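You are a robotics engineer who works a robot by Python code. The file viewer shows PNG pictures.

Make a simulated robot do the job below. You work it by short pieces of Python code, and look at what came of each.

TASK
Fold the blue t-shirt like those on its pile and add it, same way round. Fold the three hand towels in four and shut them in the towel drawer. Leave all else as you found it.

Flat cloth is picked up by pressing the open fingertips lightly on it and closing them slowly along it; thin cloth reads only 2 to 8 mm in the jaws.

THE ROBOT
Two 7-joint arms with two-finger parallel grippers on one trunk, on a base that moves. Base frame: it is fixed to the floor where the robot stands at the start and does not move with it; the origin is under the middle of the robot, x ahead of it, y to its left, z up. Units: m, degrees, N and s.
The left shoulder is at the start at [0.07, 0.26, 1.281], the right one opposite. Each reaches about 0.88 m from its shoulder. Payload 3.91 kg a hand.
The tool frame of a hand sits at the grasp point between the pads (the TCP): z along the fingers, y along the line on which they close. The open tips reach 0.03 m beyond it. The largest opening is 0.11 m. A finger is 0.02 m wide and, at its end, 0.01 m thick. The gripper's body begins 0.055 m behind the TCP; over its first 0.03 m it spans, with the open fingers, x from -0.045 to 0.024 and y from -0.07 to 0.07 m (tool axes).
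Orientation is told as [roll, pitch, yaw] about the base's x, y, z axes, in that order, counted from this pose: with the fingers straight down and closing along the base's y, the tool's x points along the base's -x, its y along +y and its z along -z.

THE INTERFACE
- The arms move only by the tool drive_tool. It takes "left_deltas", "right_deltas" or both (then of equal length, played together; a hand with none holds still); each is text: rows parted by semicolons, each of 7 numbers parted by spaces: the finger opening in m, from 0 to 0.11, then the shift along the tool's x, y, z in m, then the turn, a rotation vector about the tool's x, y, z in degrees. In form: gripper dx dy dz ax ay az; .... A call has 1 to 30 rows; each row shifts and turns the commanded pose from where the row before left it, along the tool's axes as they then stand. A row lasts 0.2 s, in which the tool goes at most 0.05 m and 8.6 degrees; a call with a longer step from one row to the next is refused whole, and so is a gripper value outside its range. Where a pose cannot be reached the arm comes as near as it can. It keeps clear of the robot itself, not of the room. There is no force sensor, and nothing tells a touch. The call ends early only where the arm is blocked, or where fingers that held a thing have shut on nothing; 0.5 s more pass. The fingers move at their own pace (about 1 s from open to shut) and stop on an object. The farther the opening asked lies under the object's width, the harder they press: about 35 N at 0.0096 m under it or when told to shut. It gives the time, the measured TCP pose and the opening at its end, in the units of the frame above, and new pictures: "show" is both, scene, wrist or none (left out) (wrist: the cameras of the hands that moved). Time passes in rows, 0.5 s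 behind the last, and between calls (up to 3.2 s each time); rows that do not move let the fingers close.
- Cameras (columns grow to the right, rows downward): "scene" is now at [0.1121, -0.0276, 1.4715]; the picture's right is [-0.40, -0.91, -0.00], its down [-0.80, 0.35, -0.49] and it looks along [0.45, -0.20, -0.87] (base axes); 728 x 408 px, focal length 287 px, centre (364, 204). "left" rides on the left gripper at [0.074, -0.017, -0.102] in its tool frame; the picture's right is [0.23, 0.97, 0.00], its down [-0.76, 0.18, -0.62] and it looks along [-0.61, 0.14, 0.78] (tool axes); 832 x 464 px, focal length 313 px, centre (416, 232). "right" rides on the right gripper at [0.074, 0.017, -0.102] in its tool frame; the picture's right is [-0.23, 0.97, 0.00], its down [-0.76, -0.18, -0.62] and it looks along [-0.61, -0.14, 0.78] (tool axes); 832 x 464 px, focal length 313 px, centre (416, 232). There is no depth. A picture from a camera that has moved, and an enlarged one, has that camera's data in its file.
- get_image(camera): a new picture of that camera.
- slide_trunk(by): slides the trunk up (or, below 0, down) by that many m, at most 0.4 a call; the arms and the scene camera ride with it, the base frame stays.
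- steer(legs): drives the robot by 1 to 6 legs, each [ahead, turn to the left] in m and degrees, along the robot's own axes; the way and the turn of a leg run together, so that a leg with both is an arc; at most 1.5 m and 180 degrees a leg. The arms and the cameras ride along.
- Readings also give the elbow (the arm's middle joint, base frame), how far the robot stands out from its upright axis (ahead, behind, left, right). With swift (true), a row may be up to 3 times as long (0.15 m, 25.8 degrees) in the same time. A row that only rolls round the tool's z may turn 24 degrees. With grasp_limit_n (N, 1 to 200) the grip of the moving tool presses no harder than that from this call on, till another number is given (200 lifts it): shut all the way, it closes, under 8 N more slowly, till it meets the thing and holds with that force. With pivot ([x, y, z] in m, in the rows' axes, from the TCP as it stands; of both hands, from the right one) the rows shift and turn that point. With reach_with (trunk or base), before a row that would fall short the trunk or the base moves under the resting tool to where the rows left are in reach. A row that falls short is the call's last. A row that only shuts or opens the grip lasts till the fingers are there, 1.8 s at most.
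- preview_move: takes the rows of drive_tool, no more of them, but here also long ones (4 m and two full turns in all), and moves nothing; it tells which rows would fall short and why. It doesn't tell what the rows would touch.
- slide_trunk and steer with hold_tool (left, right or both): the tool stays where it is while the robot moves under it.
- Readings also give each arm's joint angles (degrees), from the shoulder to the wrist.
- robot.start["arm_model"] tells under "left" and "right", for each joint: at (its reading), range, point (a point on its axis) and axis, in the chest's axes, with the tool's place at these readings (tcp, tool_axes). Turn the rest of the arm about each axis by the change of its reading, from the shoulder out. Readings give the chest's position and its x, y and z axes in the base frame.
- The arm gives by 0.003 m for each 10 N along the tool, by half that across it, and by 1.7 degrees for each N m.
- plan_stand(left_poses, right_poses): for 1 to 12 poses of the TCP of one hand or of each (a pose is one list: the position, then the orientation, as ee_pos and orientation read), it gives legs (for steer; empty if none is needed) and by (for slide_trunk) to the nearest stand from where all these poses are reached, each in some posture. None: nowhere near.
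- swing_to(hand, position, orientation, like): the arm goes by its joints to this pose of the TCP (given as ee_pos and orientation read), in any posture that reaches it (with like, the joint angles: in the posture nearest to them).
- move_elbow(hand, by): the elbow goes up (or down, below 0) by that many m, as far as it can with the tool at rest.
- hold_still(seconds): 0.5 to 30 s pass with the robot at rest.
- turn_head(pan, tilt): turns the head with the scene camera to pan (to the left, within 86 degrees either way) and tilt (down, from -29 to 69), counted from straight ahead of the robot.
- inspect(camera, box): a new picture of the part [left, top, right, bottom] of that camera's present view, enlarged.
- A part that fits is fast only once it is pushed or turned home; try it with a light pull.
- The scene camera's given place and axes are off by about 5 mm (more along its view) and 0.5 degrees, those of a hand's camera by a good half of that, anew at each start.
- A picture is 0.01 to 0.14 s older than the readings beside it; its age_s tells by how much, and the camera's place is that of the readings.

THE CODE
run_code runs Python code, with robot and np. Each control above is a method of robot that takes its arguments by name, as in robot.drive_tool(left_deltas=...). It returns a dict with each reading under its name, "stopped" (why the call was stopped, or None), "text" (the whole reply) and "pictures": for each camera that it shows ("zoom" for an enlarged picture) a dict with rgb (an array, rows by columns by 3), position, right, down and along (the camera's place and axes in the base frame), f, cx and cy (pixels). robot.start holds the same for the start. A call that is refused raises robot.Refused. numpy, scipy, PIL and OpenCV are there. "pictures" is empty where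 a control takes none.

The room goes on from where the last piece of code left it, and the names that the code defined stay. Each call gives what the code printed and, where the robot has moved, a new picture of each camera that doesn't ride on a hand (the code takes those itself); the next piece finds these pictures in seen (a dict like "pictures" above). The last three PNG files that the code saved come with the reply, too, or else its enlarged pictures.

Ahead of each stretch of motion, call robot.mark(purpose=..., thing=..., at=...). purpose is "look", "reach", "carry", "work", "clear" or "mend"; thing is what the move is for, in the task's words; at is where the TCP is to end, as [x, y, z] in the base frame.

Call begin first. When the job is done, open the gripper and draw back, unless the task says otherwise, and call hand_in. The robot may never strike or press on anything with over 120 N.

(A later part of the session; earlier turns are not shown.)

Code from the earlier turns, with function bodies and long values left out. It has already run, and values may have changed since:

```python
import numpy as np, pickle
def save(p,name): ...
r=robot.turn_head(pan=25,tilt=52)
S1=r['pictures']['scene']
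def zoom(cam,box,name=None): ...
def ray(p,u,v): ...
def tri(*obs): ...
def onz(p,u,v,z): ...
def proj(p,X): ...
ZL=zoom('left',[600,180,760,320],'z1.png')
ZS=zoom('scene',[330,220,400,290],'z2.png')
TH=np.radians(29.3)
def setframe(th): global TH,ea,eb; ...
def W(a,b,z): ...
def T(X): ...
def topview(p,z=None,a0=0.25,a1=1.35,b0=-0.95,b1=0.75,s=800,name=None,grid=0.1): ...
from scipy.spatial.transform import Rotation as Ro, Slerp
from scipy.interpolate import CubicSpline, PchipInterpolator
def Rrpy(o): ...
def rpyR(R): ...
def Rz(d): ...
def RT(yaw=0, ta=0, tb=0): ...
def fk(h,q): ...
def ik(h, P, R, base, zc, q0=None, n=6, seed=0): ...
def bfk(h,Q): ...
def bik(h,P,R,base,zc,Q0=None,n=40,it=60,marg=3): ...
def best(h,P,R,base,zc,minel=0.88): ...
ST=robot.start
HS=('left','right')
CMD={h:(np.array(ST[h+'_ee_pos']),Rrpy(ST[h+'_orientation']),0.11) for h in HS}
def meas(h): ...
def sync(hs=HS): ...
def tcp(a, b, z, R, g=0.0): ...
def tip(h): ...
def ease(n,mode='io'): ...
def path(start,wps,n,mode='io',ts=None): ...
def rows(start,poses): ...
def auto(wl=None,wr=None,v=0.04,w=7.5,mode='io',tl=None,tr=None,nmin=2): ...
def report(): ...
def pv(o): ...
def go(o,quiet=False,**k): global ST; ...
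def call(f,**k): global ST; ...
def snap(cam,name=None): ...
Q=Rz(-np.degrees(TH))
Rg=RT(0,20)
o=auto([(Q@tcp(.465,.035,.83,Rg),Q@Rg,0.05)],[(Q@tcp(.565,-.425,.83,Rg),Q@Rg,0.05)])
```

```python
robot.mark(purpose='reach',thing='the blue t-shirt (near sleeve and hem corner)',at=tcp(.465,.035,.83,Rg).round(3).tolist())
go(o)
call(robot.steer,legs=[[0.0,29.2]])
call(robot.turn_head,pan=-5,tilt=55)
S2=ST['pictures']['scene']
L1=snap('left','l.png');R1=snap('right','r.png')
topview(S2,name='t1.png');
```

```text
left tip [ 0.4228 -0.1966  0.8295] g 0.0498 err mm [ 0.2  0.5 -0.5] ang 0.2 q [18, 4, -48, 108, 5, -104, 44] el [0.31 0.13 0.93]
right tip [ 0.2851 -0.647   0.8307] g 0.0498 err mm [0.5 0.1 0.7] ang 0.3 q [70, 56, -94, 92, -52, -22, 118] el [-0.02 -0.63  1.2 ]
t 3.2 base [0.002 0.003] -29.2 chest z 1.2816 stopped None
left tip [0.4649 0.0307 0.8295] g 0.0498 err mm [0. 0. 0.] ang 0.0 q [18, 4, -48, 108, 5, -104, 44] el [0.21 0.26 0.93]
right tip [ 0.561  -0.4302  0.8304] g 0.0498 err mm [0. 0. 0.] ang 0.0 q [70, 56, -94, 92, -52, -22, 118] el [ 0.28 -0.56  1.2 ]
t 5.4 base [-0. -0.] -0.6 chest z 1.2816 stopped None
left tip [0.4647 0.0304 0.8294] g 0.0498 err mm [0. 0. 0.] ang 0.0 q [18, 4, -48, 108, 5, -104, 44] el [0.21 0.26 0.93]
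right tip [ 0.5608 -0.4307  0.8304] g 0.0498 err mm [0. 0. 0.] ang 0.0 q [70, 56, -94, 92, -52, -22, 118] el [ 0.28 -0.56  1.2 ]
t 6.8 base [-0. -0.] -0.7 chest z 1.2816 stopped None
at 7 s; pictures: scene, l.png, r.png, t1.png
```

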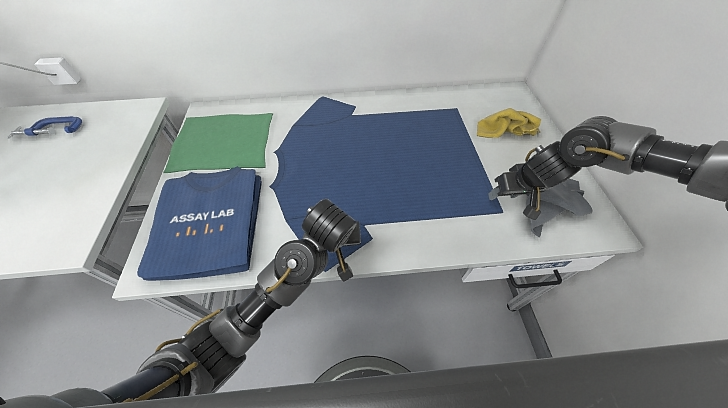

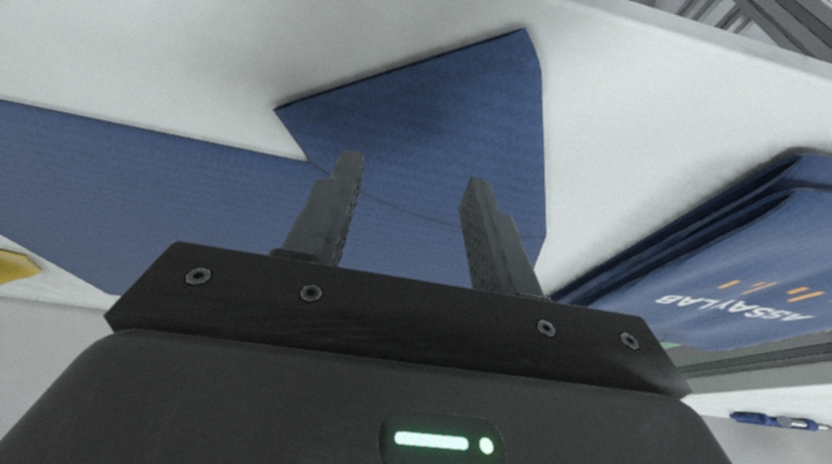

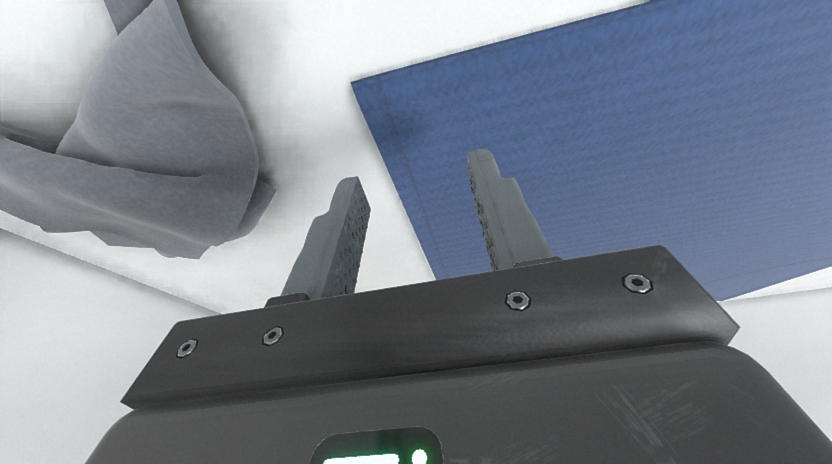

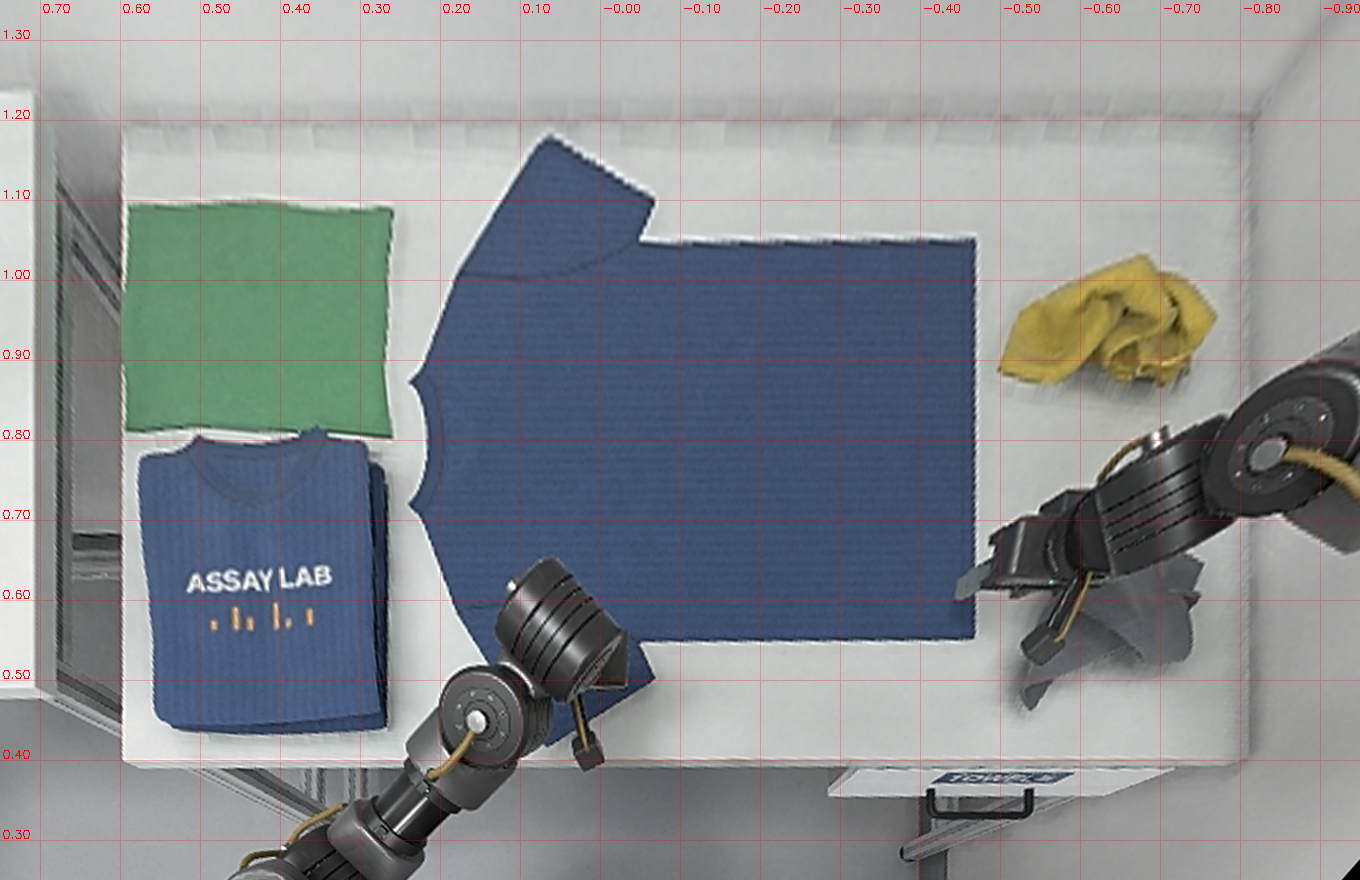

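```python
def TT(x): return T(x[0]).round(4),x[1]
print('P2',TT(tri((ZL,307,175),(L1,274,109))),'pit',TT(tri((ZL,368,307),(L1,308,160))))
print('P1',TT(tri((ZS,96,395),(L1,525,28))), 'hem',TT(tri((R1,351,82),(S2,503,212.5),(S1,499.5,231))))
for z in (0.76,0.765):
    print(z,'P2',T(onz(L1,274,109,z)).round(4),T(onz(ZL,307,175,z)).round(4),'P1',T(onz(L1,525,28,z)).round(4),'hem',T(onz(R1,351,82,z)).round(4),T(onz(R1,650,2,z)).round(4),T(onz(R1,435,278,z)).round(4))
Z=zoom('left',[620,120,832,350],'z1.png'); ZPL=Z
ZP4=zoom('scene',[125,155,285,290],'z2.png')
```

```text
P2 (array([ 0.5026, -0.0642,  0.7604]), [0.0002, 0.0002]) pit (array([ 0.5458, -0.0456,  0.7601]), [0.0003, 0.0003])
P1 (array([0.4071, 0.0619, 0.7852]), [0.001, 0.001]) hem (array([ 0.5412, -0.4576,  0.7746]), [0.0035, 0.0021, 0.0015])
0.76 P2 [ 0.5033 -0.0644  0.76  ] [ 0.5026 -0.064   0.76  ] P1 [0.4181 0.0702 0.76  ] hem [ 0.5456 -0.4613  0.76  ] [ 0.5453 -0.301   0.76  ] [ 0.8444 -0.4633  0.76  ]
0.765 P2 [ 0.4988 -0.0621  0.765 ] [ 0.4975 -0.0674  0.765 ] P1 [0.4161 0.0686 0.765 ] hem [ 0.5427 -0.4599  0.765 ] [ 0.5425 -0.3042  0.765 ] [ 0.8328 -0.4619  0.765 ]
at 7 s; pictures: z1.png, z2.png
```

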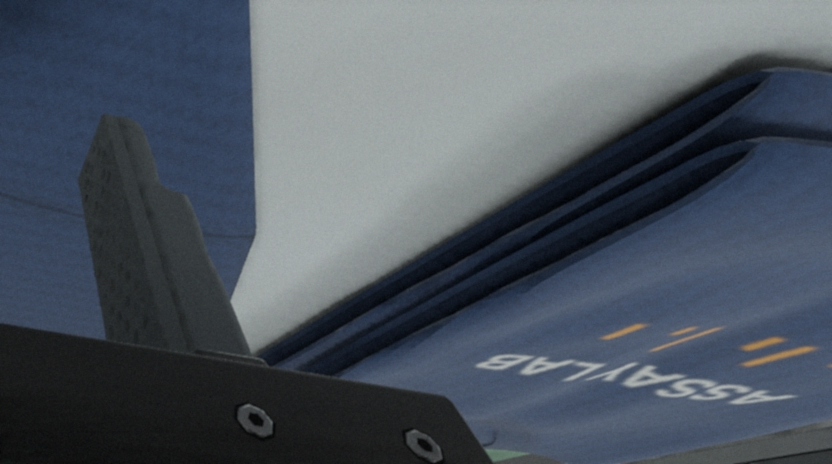

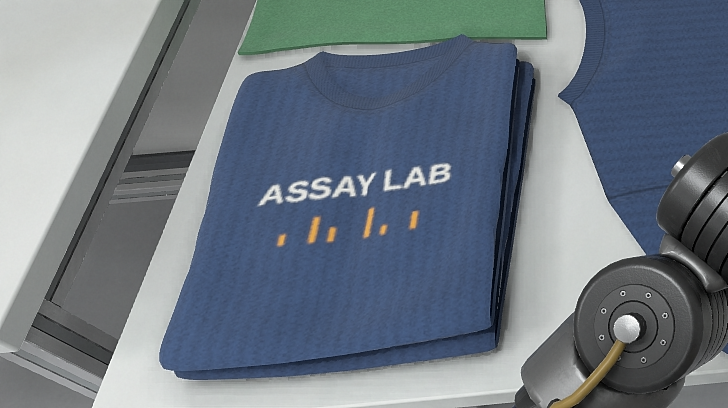

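```python
print('bar',TT(tri((ZPL,623,331),(ZP4,414,220))),'B',TT(tri((ZPL,480,362),(ZP4,448,166))),'corner',TT(tri((ZPL,755,142),(ZP4,491,329))),'low corner',TT(tri((ZPL,768,72),(ZP4,497,349))))
for z in (0.79,0.80):
    print(z,[T(onz(ZP4,*q,z))[:2].round(3).tolist() for q in [(491,330),(161,368),(247,74),(516,45),(322,52),(462,35)]])
```

```text
bar (array([0.5563, 0.3432, 0.7968]), [0.0007, 0.0007]) B (array([0.613 , 0.3228, 0.796 ]), [0.0002, 0.0002]) corner (array([0.4478, 0.2621, 0.7897]), [0.0026, 0.0026]) low corner (array([0.4366, 0.2616, 0.7718]), [0.0021, 0.0021])
0.79 [[0.444, 0.262], [0.436, 0.528], [0.754, 0.551], [0.768, 0.28], [0.777, 0.481], [0.788, 0.339]]
0.8 [[0.439, 0.258], [0.432, 0.52], [0.745, 0.543], [0.758, 0.275], [0.768, 0.474], [0.778, 0.334]]
at 7 s; pictures: none, as the robot has not moved
```

```python
Rg=RT(0,20)
robot.mark(purpose='reach',thing='the blue t-shirt (near sleeve and hem corner)',at=tcp(.468,.035,.756,Rg).round(3).tolist())
o=auto([(tcp(.468,.035,.757,Rg),Rg,0.05)],[(tcp(.568,-.422,.757,Rg),Rg,0.05)],v=0.02,mode='o')
go(o)
L2=snap('left');R2=snap('right')
zoom('left',[270,90,570,260],'z1.png');zoom('right',[270,90,570,260],'z2.png');
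```

```text
left tip [0.4676 0.0342 0.7619] g 0.0498 err mm [-0.5 -0.7  4.9] ang 0.3 q [16, 5, -50, 98, 6, -91, 45] el [0.2  0.27 0.92]
right tip [ 0.5679 -0.4223  0.762 ] g 0.0498 err mm [-0.1 -0.2  5. ] ang 0.2 q [62, 51, -94, 82, -42, -22, 112] el [ 0.3  -0.54  1.16]
t 8.2 base [-0. -0.] -0.7 chest z 1.282 stopped None
at 8 s; pictures: scene, z1.png, z2.png
```

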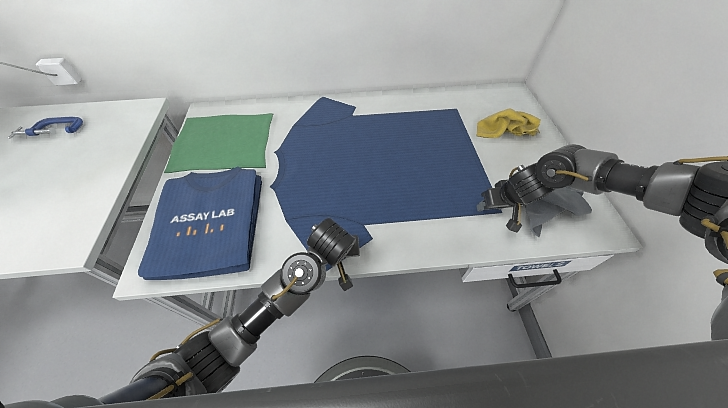

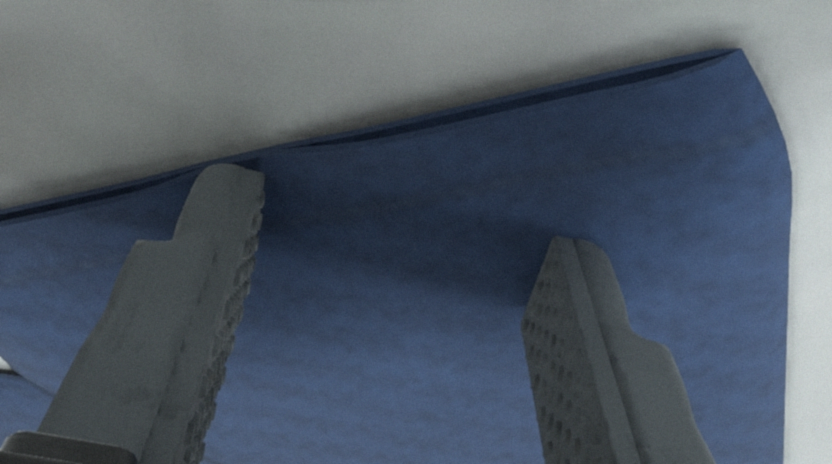

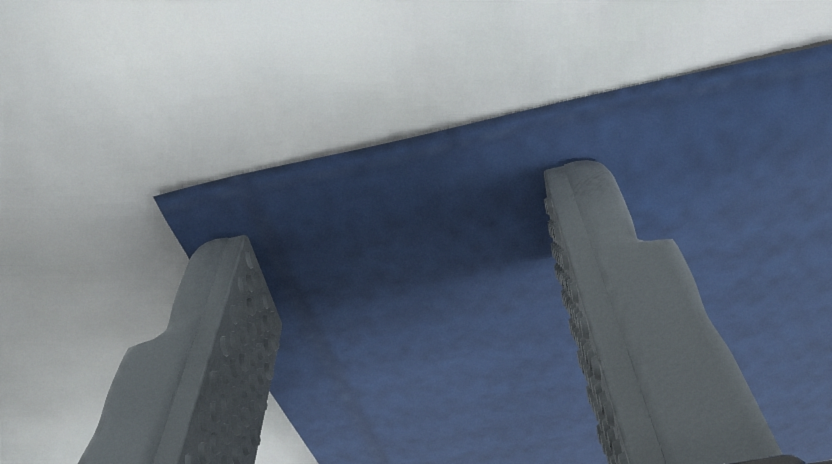

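```python
robot.mark(purpose='work',thing='the blue t-shirt (pinch the near side)',at=tcp(.468,.03,.759,Rg).round(3).tolist())
o=auto([(tcp(.468,.033,.759,Rg),Rg,0.042)],[(tcp(.568,-.420,.759,Rg),Rg,0.042)],nmin=2,mode='lin')
go(o)
```

```text
left tip [0.4676 0.0334 0.762 ] g 0.0414 err mm [-0.5  0.4  3. ] ang 0.3 q [16, 5, -50, 98, 6, -92, 46] el [0.2  0.27 0.92]
right tip [ 0.5682 -0.4202  0.7621] g 0.0418 err mm [ 0.  -0.1  3.1] ang 0.5 q [62, 51, -94, 82, -42, -22, 112] el [ 0.3  -0.54  1.16]
t 9.1 base [-0. -0.] -0.7 chest z 1.2815 stopped None
at 9 s; pictures: scene
```

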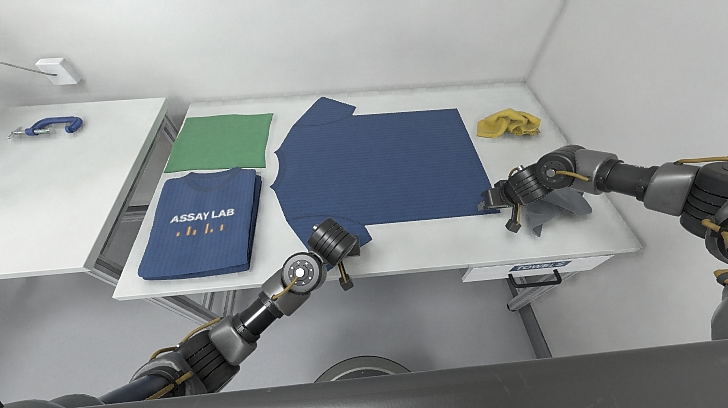

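```python
o=auto([(tcp(.468,.025,.7595,Rg),Rg,0.0)],[(tcp(.568,-.403,.7595,Rg),Rg,0.0)],nmin=7,mode='lin')
for h in o: o[h].append(o[h][-1])
go(o)
zoom('left',[220,60,620,285],'z1.png');zoom('right',[220,60,620,285],'z2.png');
```

```text
left tip [0.4672 0.026  0.7621] g 0.0042 err mm [-0.8  0.9  2.6] ang 0.3 q [17, 5, -52, 97, 6, -92, 46] el [0.2  0.27 0.92]
right tip [ 0.5681 -0.404   0.7623] g 0.0034 err mm [-0.1 -0.8  2.8] ang 0.6 q [63, 50, -96, 84, -43, -24, 115] el [ 0.3  -0.53  1.16]
t 10.9 base [-0. -0.] -0.7 chest z 1.2814 stopped None
at 11 s; pictures: scene, z1.png, z2.png
```

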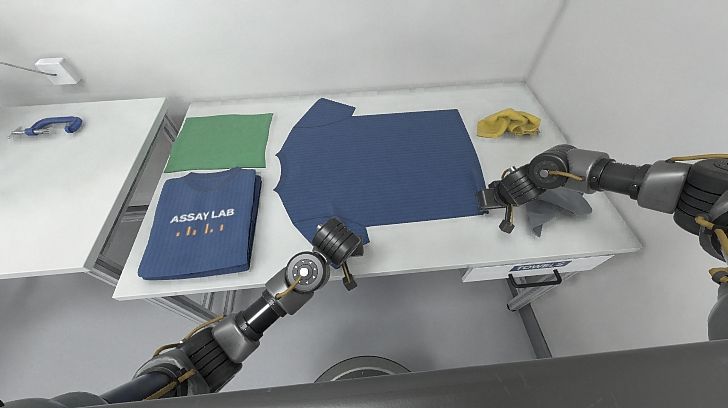

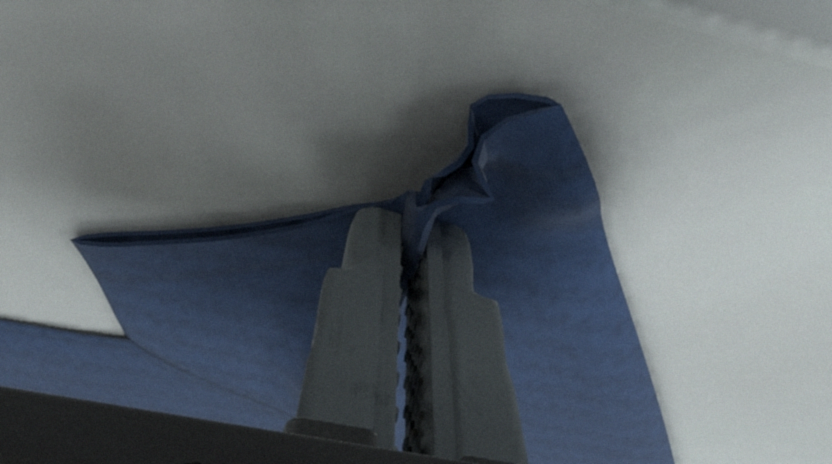

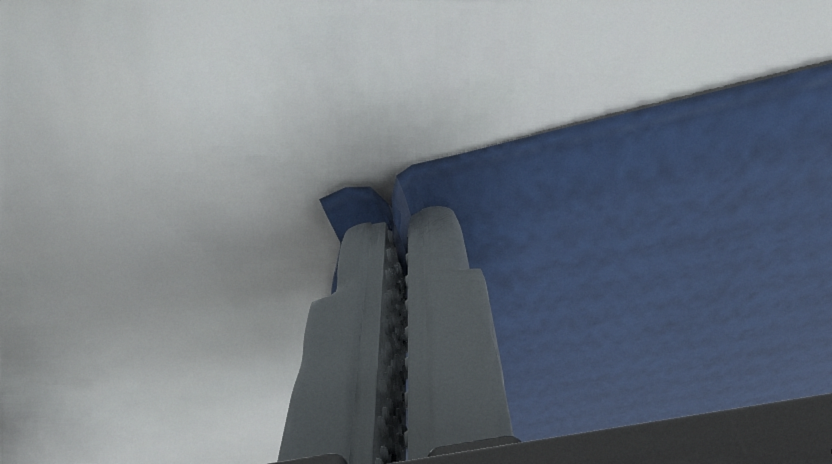

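```python
R1_=RT(0,15)
wl=[(tcp(.445,.025,.79,Rg),Rg,0),(tcp(.305,.025,.805,R1_),R1_,0)]
wr=[(tcp(.545,-.403,.79,Rg),Rg,0),(tcp(.405,-.403,.805,R1_),R1_,0)]
o=auto(wl,wr,v=0.025); print(len(o['left'])); pv(o)
```

```text
10
every row is in reach
at 11 s; pictures: scene
```

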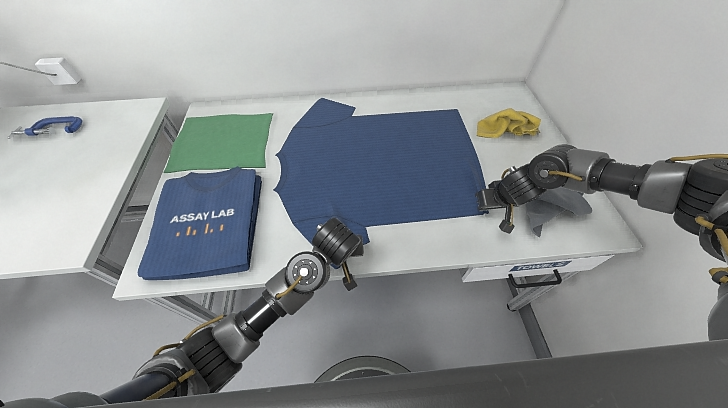

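```python
robot.mark(purpose='work',thing='the blue t-shirt (draw it nearer)',at=o['left'][-1][0].round(3).tolist())
go(o)
S=snap('scene'); topview(S,z=0.763,name='t1.png'); snap('left','l.png'); snap('right','r.png');
```

```text
left tip [0.3053 0.0255 0.8053] g 0.0042 err mm [0.3 0.5 0.3] ang 0.2 q [12, 12, -69, 122, 4, -111, 66] el [0.16 0.31 0.92]
right tip [ 0.4044 -0.4033  0.8049] g 0.0034 err mm [-0.6 -0.4 -0.1] ang 0.2 q [61, 66, -97, 118, -51, -35, 129] el [ 0.22 -0.6   1.19]
t 13.5 base [-0. -0.] -0.7 chest z 1.2814 stopped None
at 14 s; pictures: scene, t1.png, l.png, r.png
```

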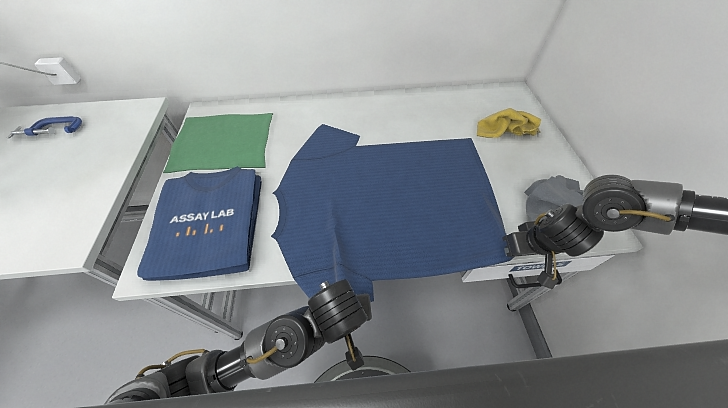

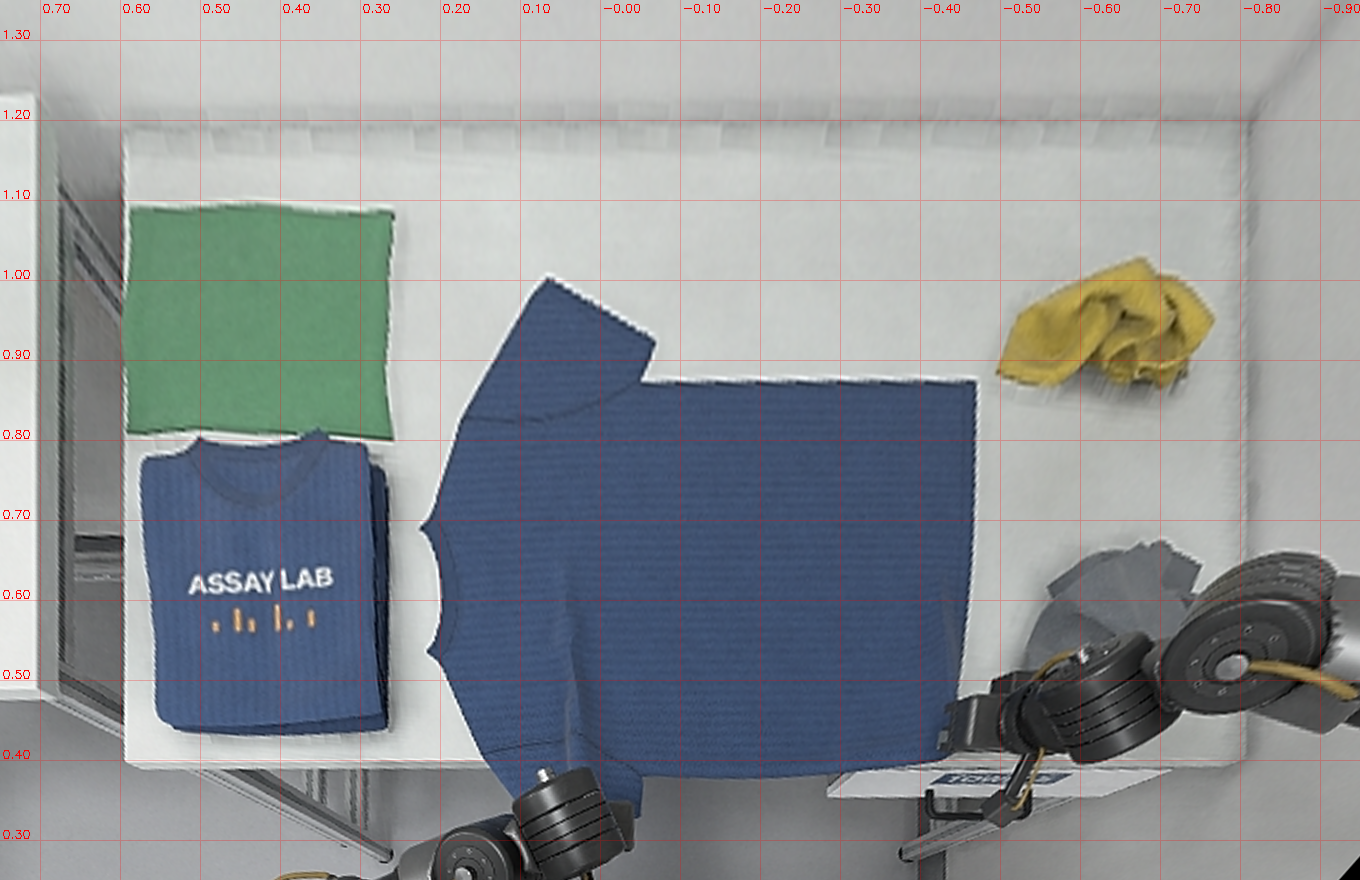

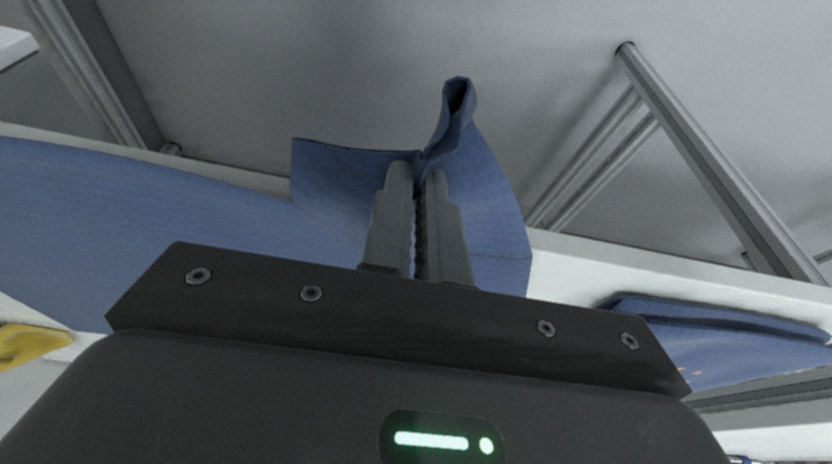

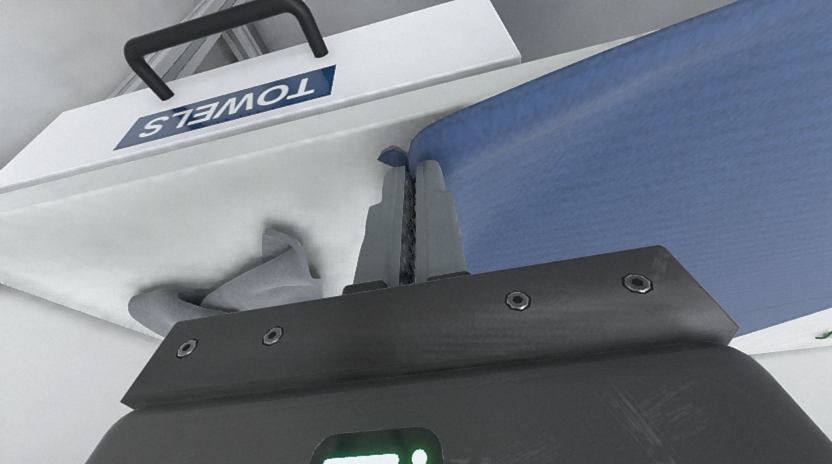

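```python
def arcw(af,rad,b0,b1,angs,tilts,yaw=0,sg=1,z0=0.765,flat=1.0):
    out=[]
    for i,(an,tl) in enumerate(zip(angs,tilts)):
        R=RT(yaw,tl); u=(i+1)/len(angs); rr=rad if np.isscalar(rad) else rad[i]
        out.append((tcp(af-sg*rr*np.cos(np.radians(an)),b0+(b1-b0)*u,z0+flat*rr*np.sin(np.radians(an)),R),R,0))
    return out
for tl in ([15,15,10,5,0],[15,10,0,-10,-15],[20,20,15,10,5]):
    wl=arcw(.487,[.18,.175,.17,.17,.17],.025,.035,[40,70,100,125,150],tl)
    wr=arcw(.487,[.085,.08,.08,.08,.075],-.403,-.408,[45,72,100,125,145],[12,5,-2,-10,-15])
    o=auto(wl,wr,v=0.035,tl=np.linspace(0,1,6),tr=np.linspace(0,1,6)); print(len(o['left'])); pv(o)
for base in (0.1,0.15,0.2):
  for zc in (1.2,1.28,1.36):
    print(base,zc,[(tl,(best('left',tcp(.65,.035,.785,RT(0,tl)),RT(0,tl),(base,0,0),zc) or [None])[0],(best('right',tcp(.555,-.405,.785,RT(0,tl)),RT(0,tl),(base,0,0),zc) or [None])[0]) for tl in (-20,-35,-50)])
```

```text
19
left hand would fall short: row 3, 4, 5, 6, 7, 8, 17, 19 (row 3: joint 6 at its end (1 is at the shoulder); short by 0.015 m and 0.0 degrees; another posture of the arm reaches the last pose; with reach_with the robot looks for a place from which the rows are in reach)
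19
left hand would fall short: row 3, 4, 5, 6, 7, 8, 9, 10, 11, 12, 13, 19 (row 3: joint 6 at its end (1 is at the shoulder); short by 0.015 m and 0.0 degrees; the last pose is in reach with the trunk moved by -0.05 m; with reach_with the robot looks for a place from which the rows are in reach)
19
left hand would fall short: row 3, 4, 5, 6, 7 (row 3: joint 6 at its end (1 is at the shoulder); short by 0.008 m and 0.0 degrees; another posture of the arm reaches the last pose; with reach_with the robot looks for a place from which the rows are in reach)
0.1 1.2 [(-20, 5, 11), (-35, 4, 3), (-50, None, None)]
0.1 1.28 [(-20, 7, 7), (-35, None, 3), (-50, None, None)]
0.1 1.36 [(-20, None, 8), (-35, None, 11), (-50, None, None)]
0.15 1.2 [(-20, 12, 9), (-35, None, 5), (-50, None, 3)]
0.15 1.28 [(-20, 9, 7), (-35, 6, 6), (-50, None, None)]
0.15 1.36 [(-20, 9, 9), (-35, None, 3), (-50, None, 6)]
0.2 1.2 [(-20, 17, 6), (-35, 6, 6), (-50, None, 3)]
0.2 1.28 [(-20, 16, 7), (-35, 3, 6), (-50, 3, 3)]
0.2 1.36 [(-20, 12, 9), (-35, 7, 6), (-50, None, None)]
at 14 s; pictures: scene
```

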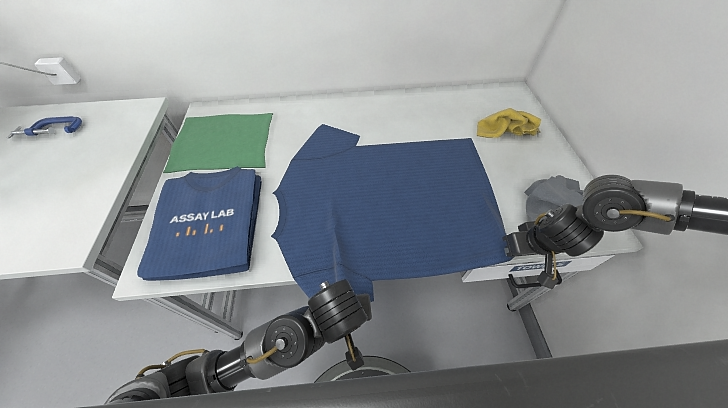

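```python
for fl,tl in ((0.8,[22,27,24,14]),(0.7,[20,24,20,10])):
    wl=arcw(.487,[.18,.175,.175,.172],.025,.035,[40,70,105,138],tl,flat=fl)
    wr=arcw(.487,[.085,.08,.08,.08],-.403,-.408,[45,72,100,125],[10,2,-7,-15])
    o=auto(wl,wr,v=0.035,tl=np.linspace(0,1,5),tr=np.linspace(0,1,5)); print(len(o['left'])); pv(o)
    print([T(w[0]+.03*w[1][:,2]).round(3).tolist() for w in wl])
```

```text
17
left hand would fall short: row 7 (row 7: joint 6 at its end (1 is at the shoulder); short by 0.018 m and 1.0 degrees; another posture of the arm reaches the last pose; with reach_with the robot looks for a place from which the rows are in reach)
[[0.349, 0.028, 0.861], [0.427, 0.03, 0.901], [0.532, 0.033, 0.904], [0.615, 0.035, 0.859]]
17
every row is in reach
[[0.349, 0.028, 0.849], [0.427, 0.03, 0.884], [0.532, 0.033, 0.887], [0.615, 0.035, 0.847]]
at 14 s; pictures: scene
```

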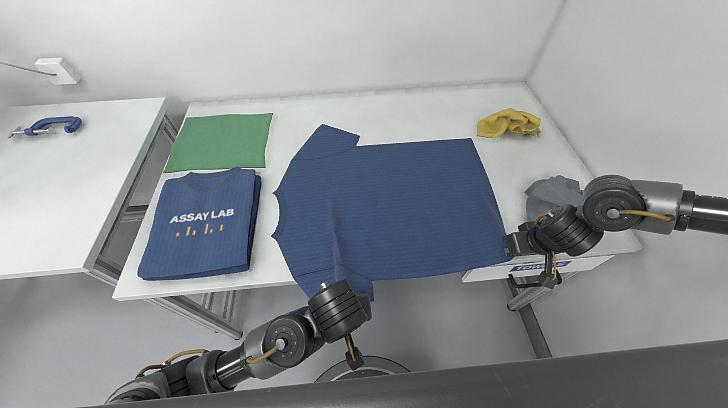

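```python
robot.mark(purpose='work',thing='the blue t-shirt (fold the near side in)',at=o['left'][-1][0].round(3).tolist())
go(o)
S=snap('scene'); zoom('scene',[240,110,560,300],'z1.png'); snap('left','l.png'); snap('right','r.png');
```

```text
left tip [0.6144 0.0352 0.8453] g 0.0042 err mm [-0.3  0.  -0.2] ang 0.3 q [35, -11, -26, 72, 8, -100, 20] el [0.31 0.17 1.  ]
right tip [ 0.5323 -0.4084  0.8305] g 0.0034 err mm [-0.7 -0.4  0. ] ang 0.3 q [83, 32, -118, 59, -73, 18, 117] el [ 0.4  -0.44  1.23]
t 18.2 base [-0. -0.] -0.7 chest z 1.2823 stopped None
at 19 s; pictures: scene, z1.png, l.png, r.png
```

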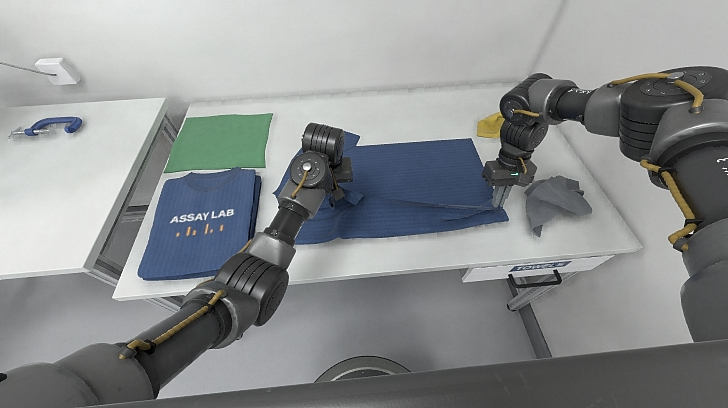

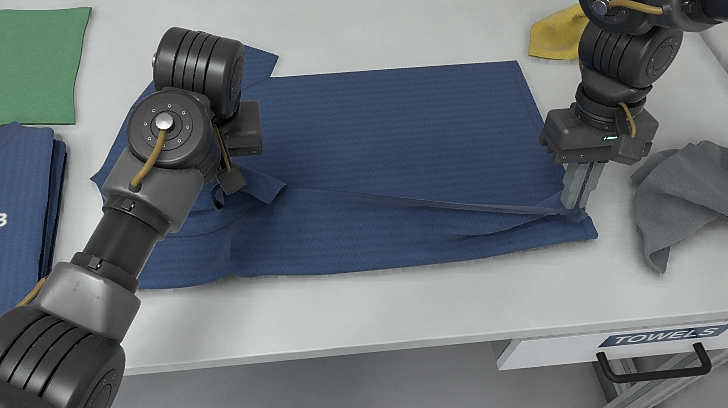

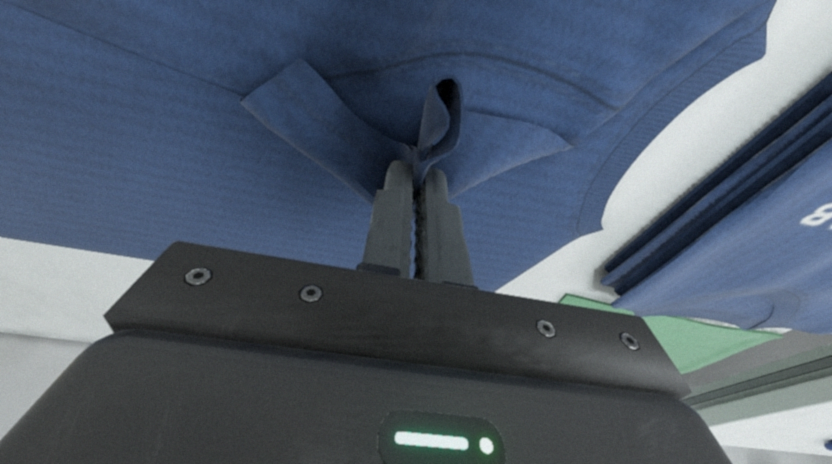

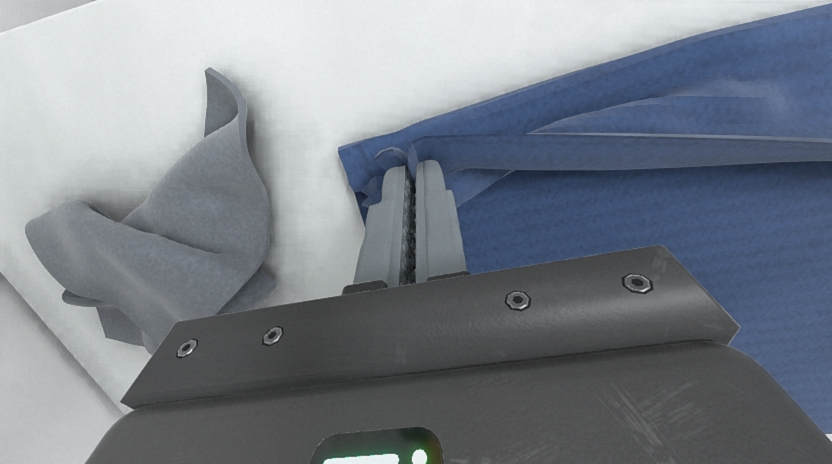

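```python
Z=zoom('scene',[240,110,560,300])
topview(Z,z=0.766,a0=0.35,a1=1.05,b0=-0.6,b1=0.35,s=1400,name='t1.png',grid=0.05)
zoom('scene',[440,175,530,235],'z1.png'); zoom('right',[300,90,580,250],'z2.png');
```

```text
at 19 s; pictures: t1.png, z1.png, z2.png
```

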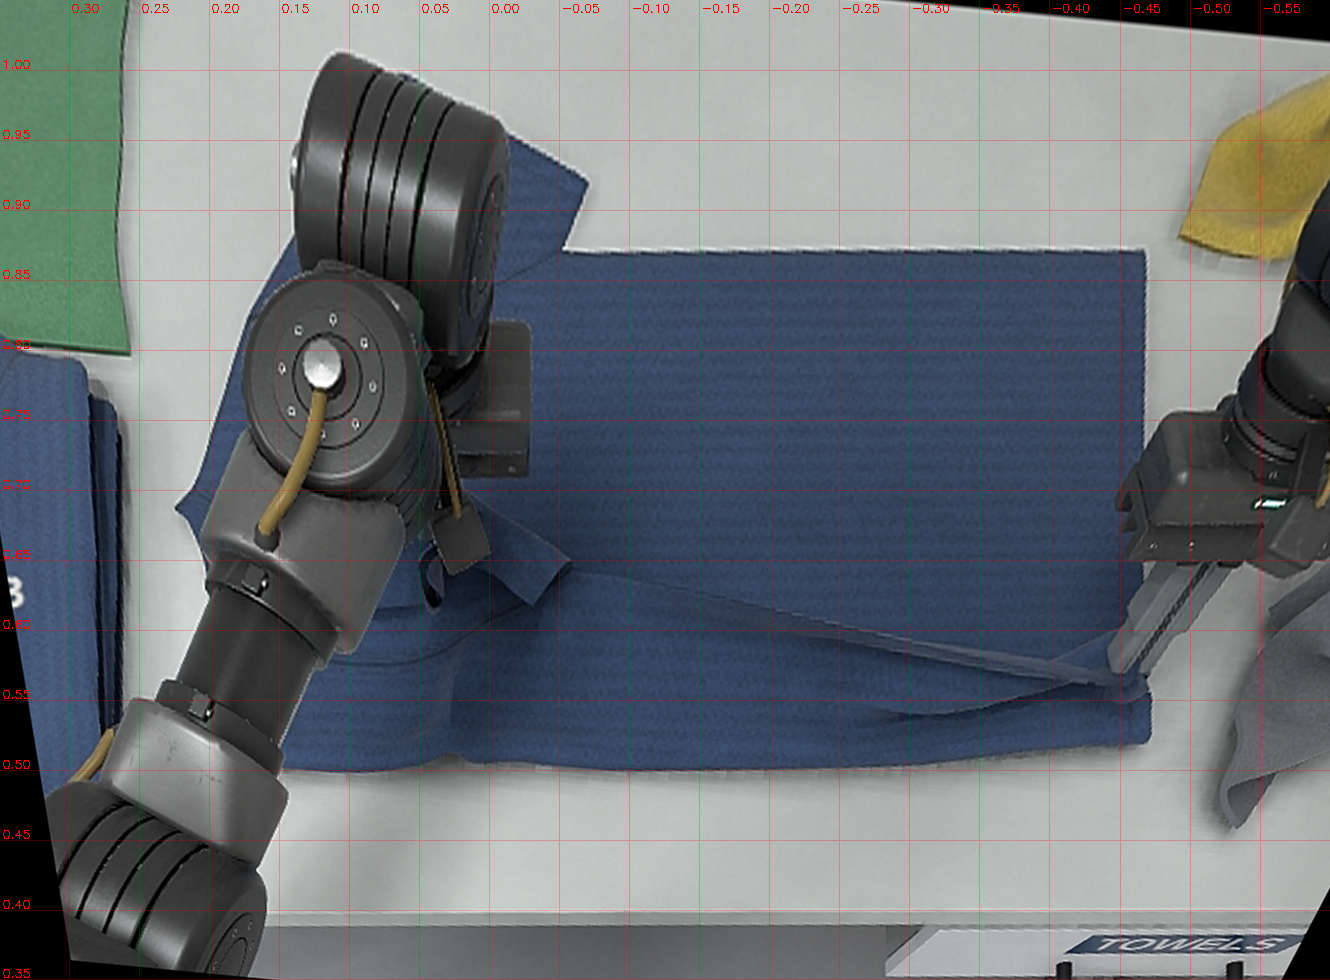

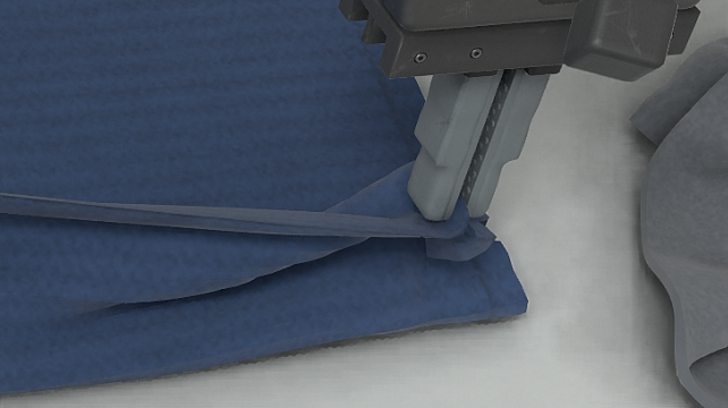

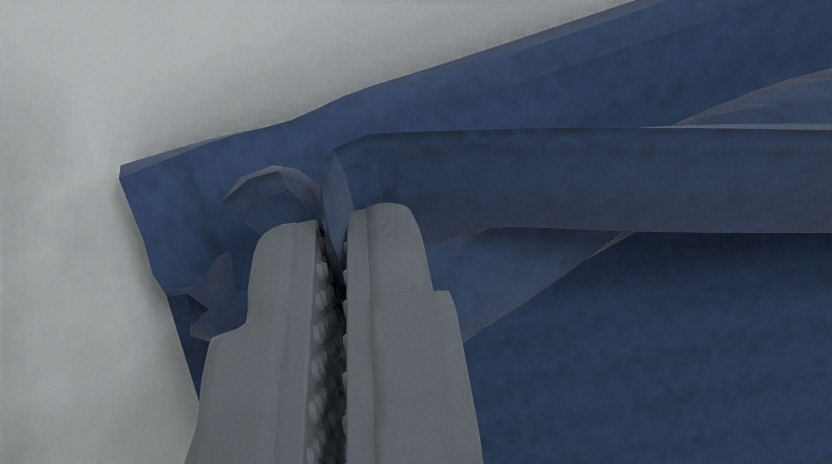

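```python
Ra=RT(0,4);Rb=RT(0,-19)
o=auto([(tcp(.643,.038,.785,Ra),Ra,0)],[(tcp(.553,-.412,.780,Rb),Rb,0)],v=0.02); pv(o)
robot.mark(purpose='work',thing='the blue t-shirt (lay the near side down)',at=o['left'][-1][0].round(3).tolist())
go(o)
Z=zoom('scene',[240,110,560,300])
topview(Z,z=0.766,a0=0.35,a1=1.05,b0=-0.6,b1=0.35,s=1400,name='t1.png',grid=0.05)
snap('left','l.png'); snap('right','r.png');
```

```text
every row is in reach
left tip [0.6424 0.0378 0.785 ] g 0.0042 err mm [-0.5 -0.  -0. ] ang 0.3 q [42, -15, -17, 46, 5, -87, 17] el [0.34 0.15 1.03]
right tip [ 0.5527 -0.4119  0.7802] g 0.0034 err mm [-0.3  0.   0.2] ang 0.2 q [74, 14, -144, 23, -66, 49, 108] el [ 0.42 -0.34  1.16]
t 20.1 base [-0. -0.] -0.7 chest z 1.2823 stopped None
at 20 s; pictures: scene, t1.png, l.png, r.png
```

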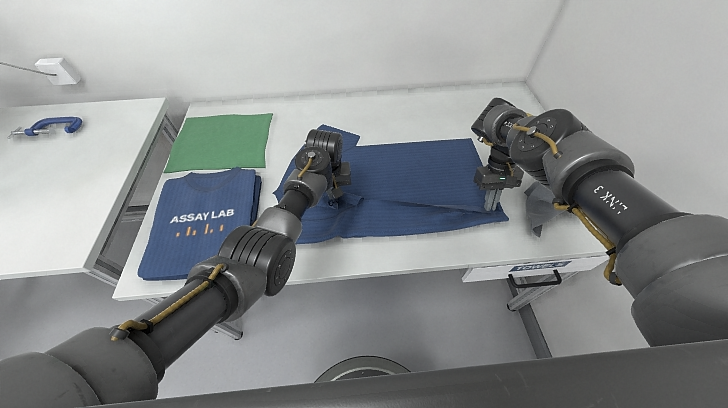

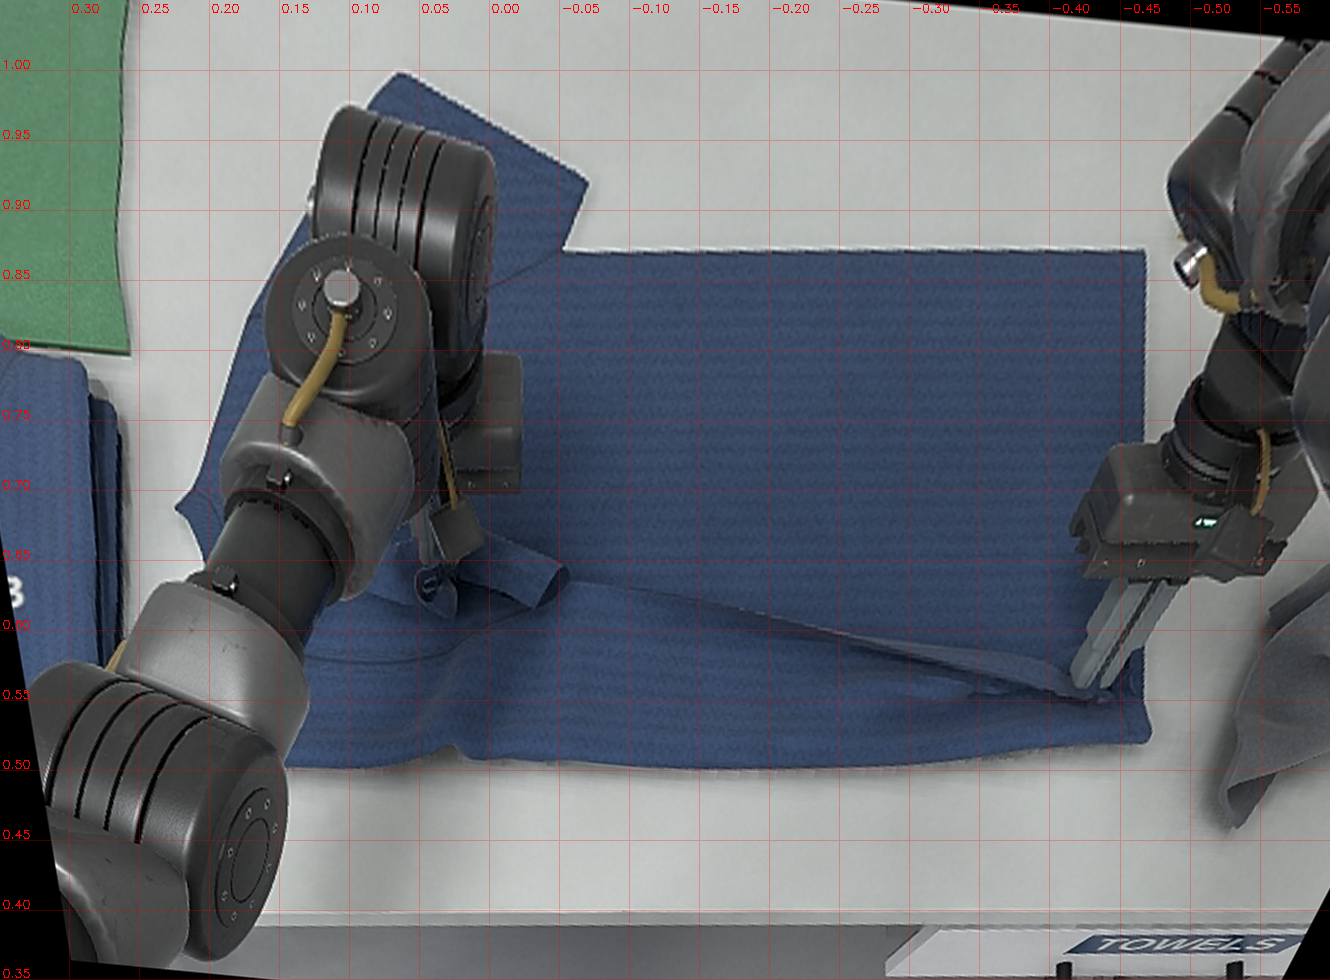

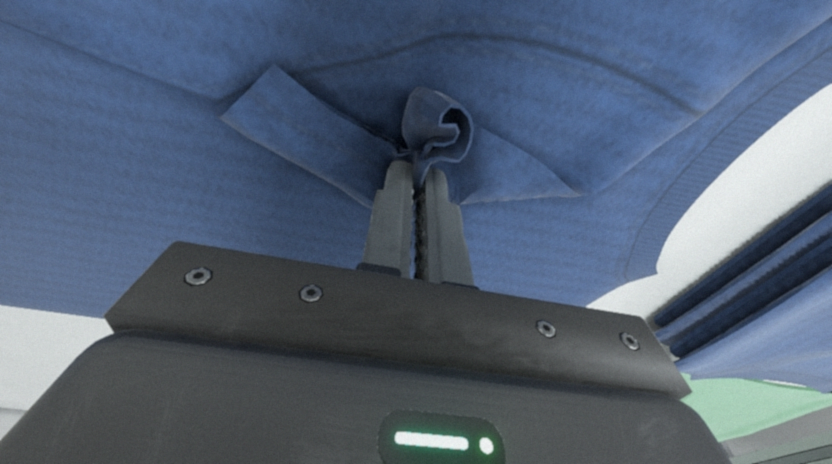

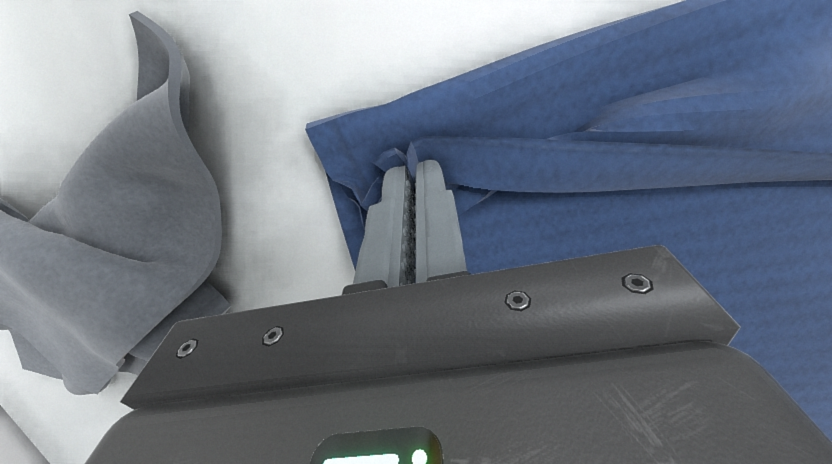

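```python
Ra=RT(0,6);Rb=RT(0,-5)
o=auto([(tcp(.648,.038,.790,Ra),Ra,0)],[(tcp(.607,-.418,.787,Rb),Rb,0)],v=0.02)
Ra2=RT(0,14);Rb2=RT(0,8)
o2={'left':path(o['left'][-1],[(tcp(.655,.038,.792,Ra),Ra,0.04),(tcp(.69,.038,.83,Ra2),Ra2,0.05)],6,ts=[0,.4,1]),
    'right':path(o['right'][-1],[(tcp(.614,-.418,.789,Rb),Rb,0.04),(tcp(.665,-.418,.83,Rb2),Rb2,0.05)],6,ts=[0,.4,1])}
oo={h:o[h]+o2[h] for h in HS}; pv(oo)
```

```text
every row is in reach
at 20 s; pictures: scene
```

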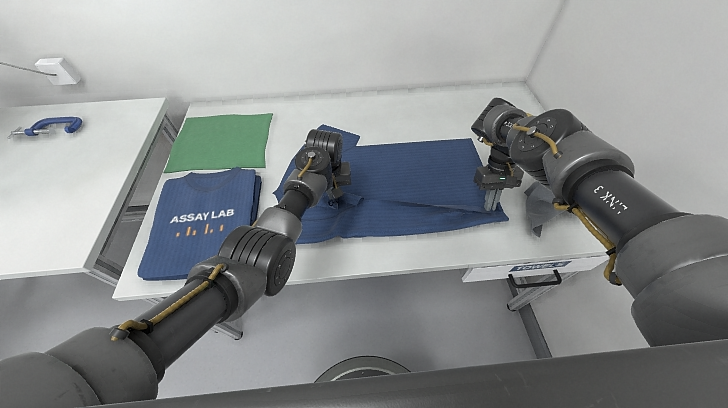

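```python
go(o)
robot.mark(purpose='clear',thing='the blue t-shirt (near side)',at=o2['left'][-1][0].round(3).tolist())
go(o2)
Z=zoom('scene',[240,110,560,300])
topview(Z,z=0.766,a0=0.35,a1=1.05,b0=-0.6,b1=0.35,s=1400,name='t1.png',grid=0.05)
snap('left','l.png'); snap('right','r.png');
```

```text
left tip [0.648  0.0385 0.79  ] g 0.0042 err mm [0.1 0.6 0. ] ang 0.2 q [42, -14, -18, 48, 6, -86, 18] el [0.34 0.15 1.03]
right tip [ 0.6073 -0.4177  0.7865] g 0.0034 err mm [ 0.4  0.2 -0.5] ang 0.2 q [75, 21, -117, 28, -66, 22, 103] el [ 0.41 -0.38  1.18]
t 21.7 base [-0. -0.] -0.7 chest z 1.2816 stopped None
left tip [0.6903 0.0388 0.8299] g 0.0509 err mm [ 0.4  0.9 -0.1] ang 0.3 q [45, -14, -20, 50, 6, -83, 18] el [0.35 0.16 1.04]
right tip [ 0.665  -0.418   0.8302] g 0.0483 err mm [-0.1 -0.   0.2] ang 0.1 q [79, 30, -106, 43, -60, 7, 107] el [ 0.4  -0.43  1.21]
t 28.6 base [-0. -0.] -0.7 chest z 1.2816 stopped None
at 29 s; pictures: scene, t1.png, l.png, r.png
```

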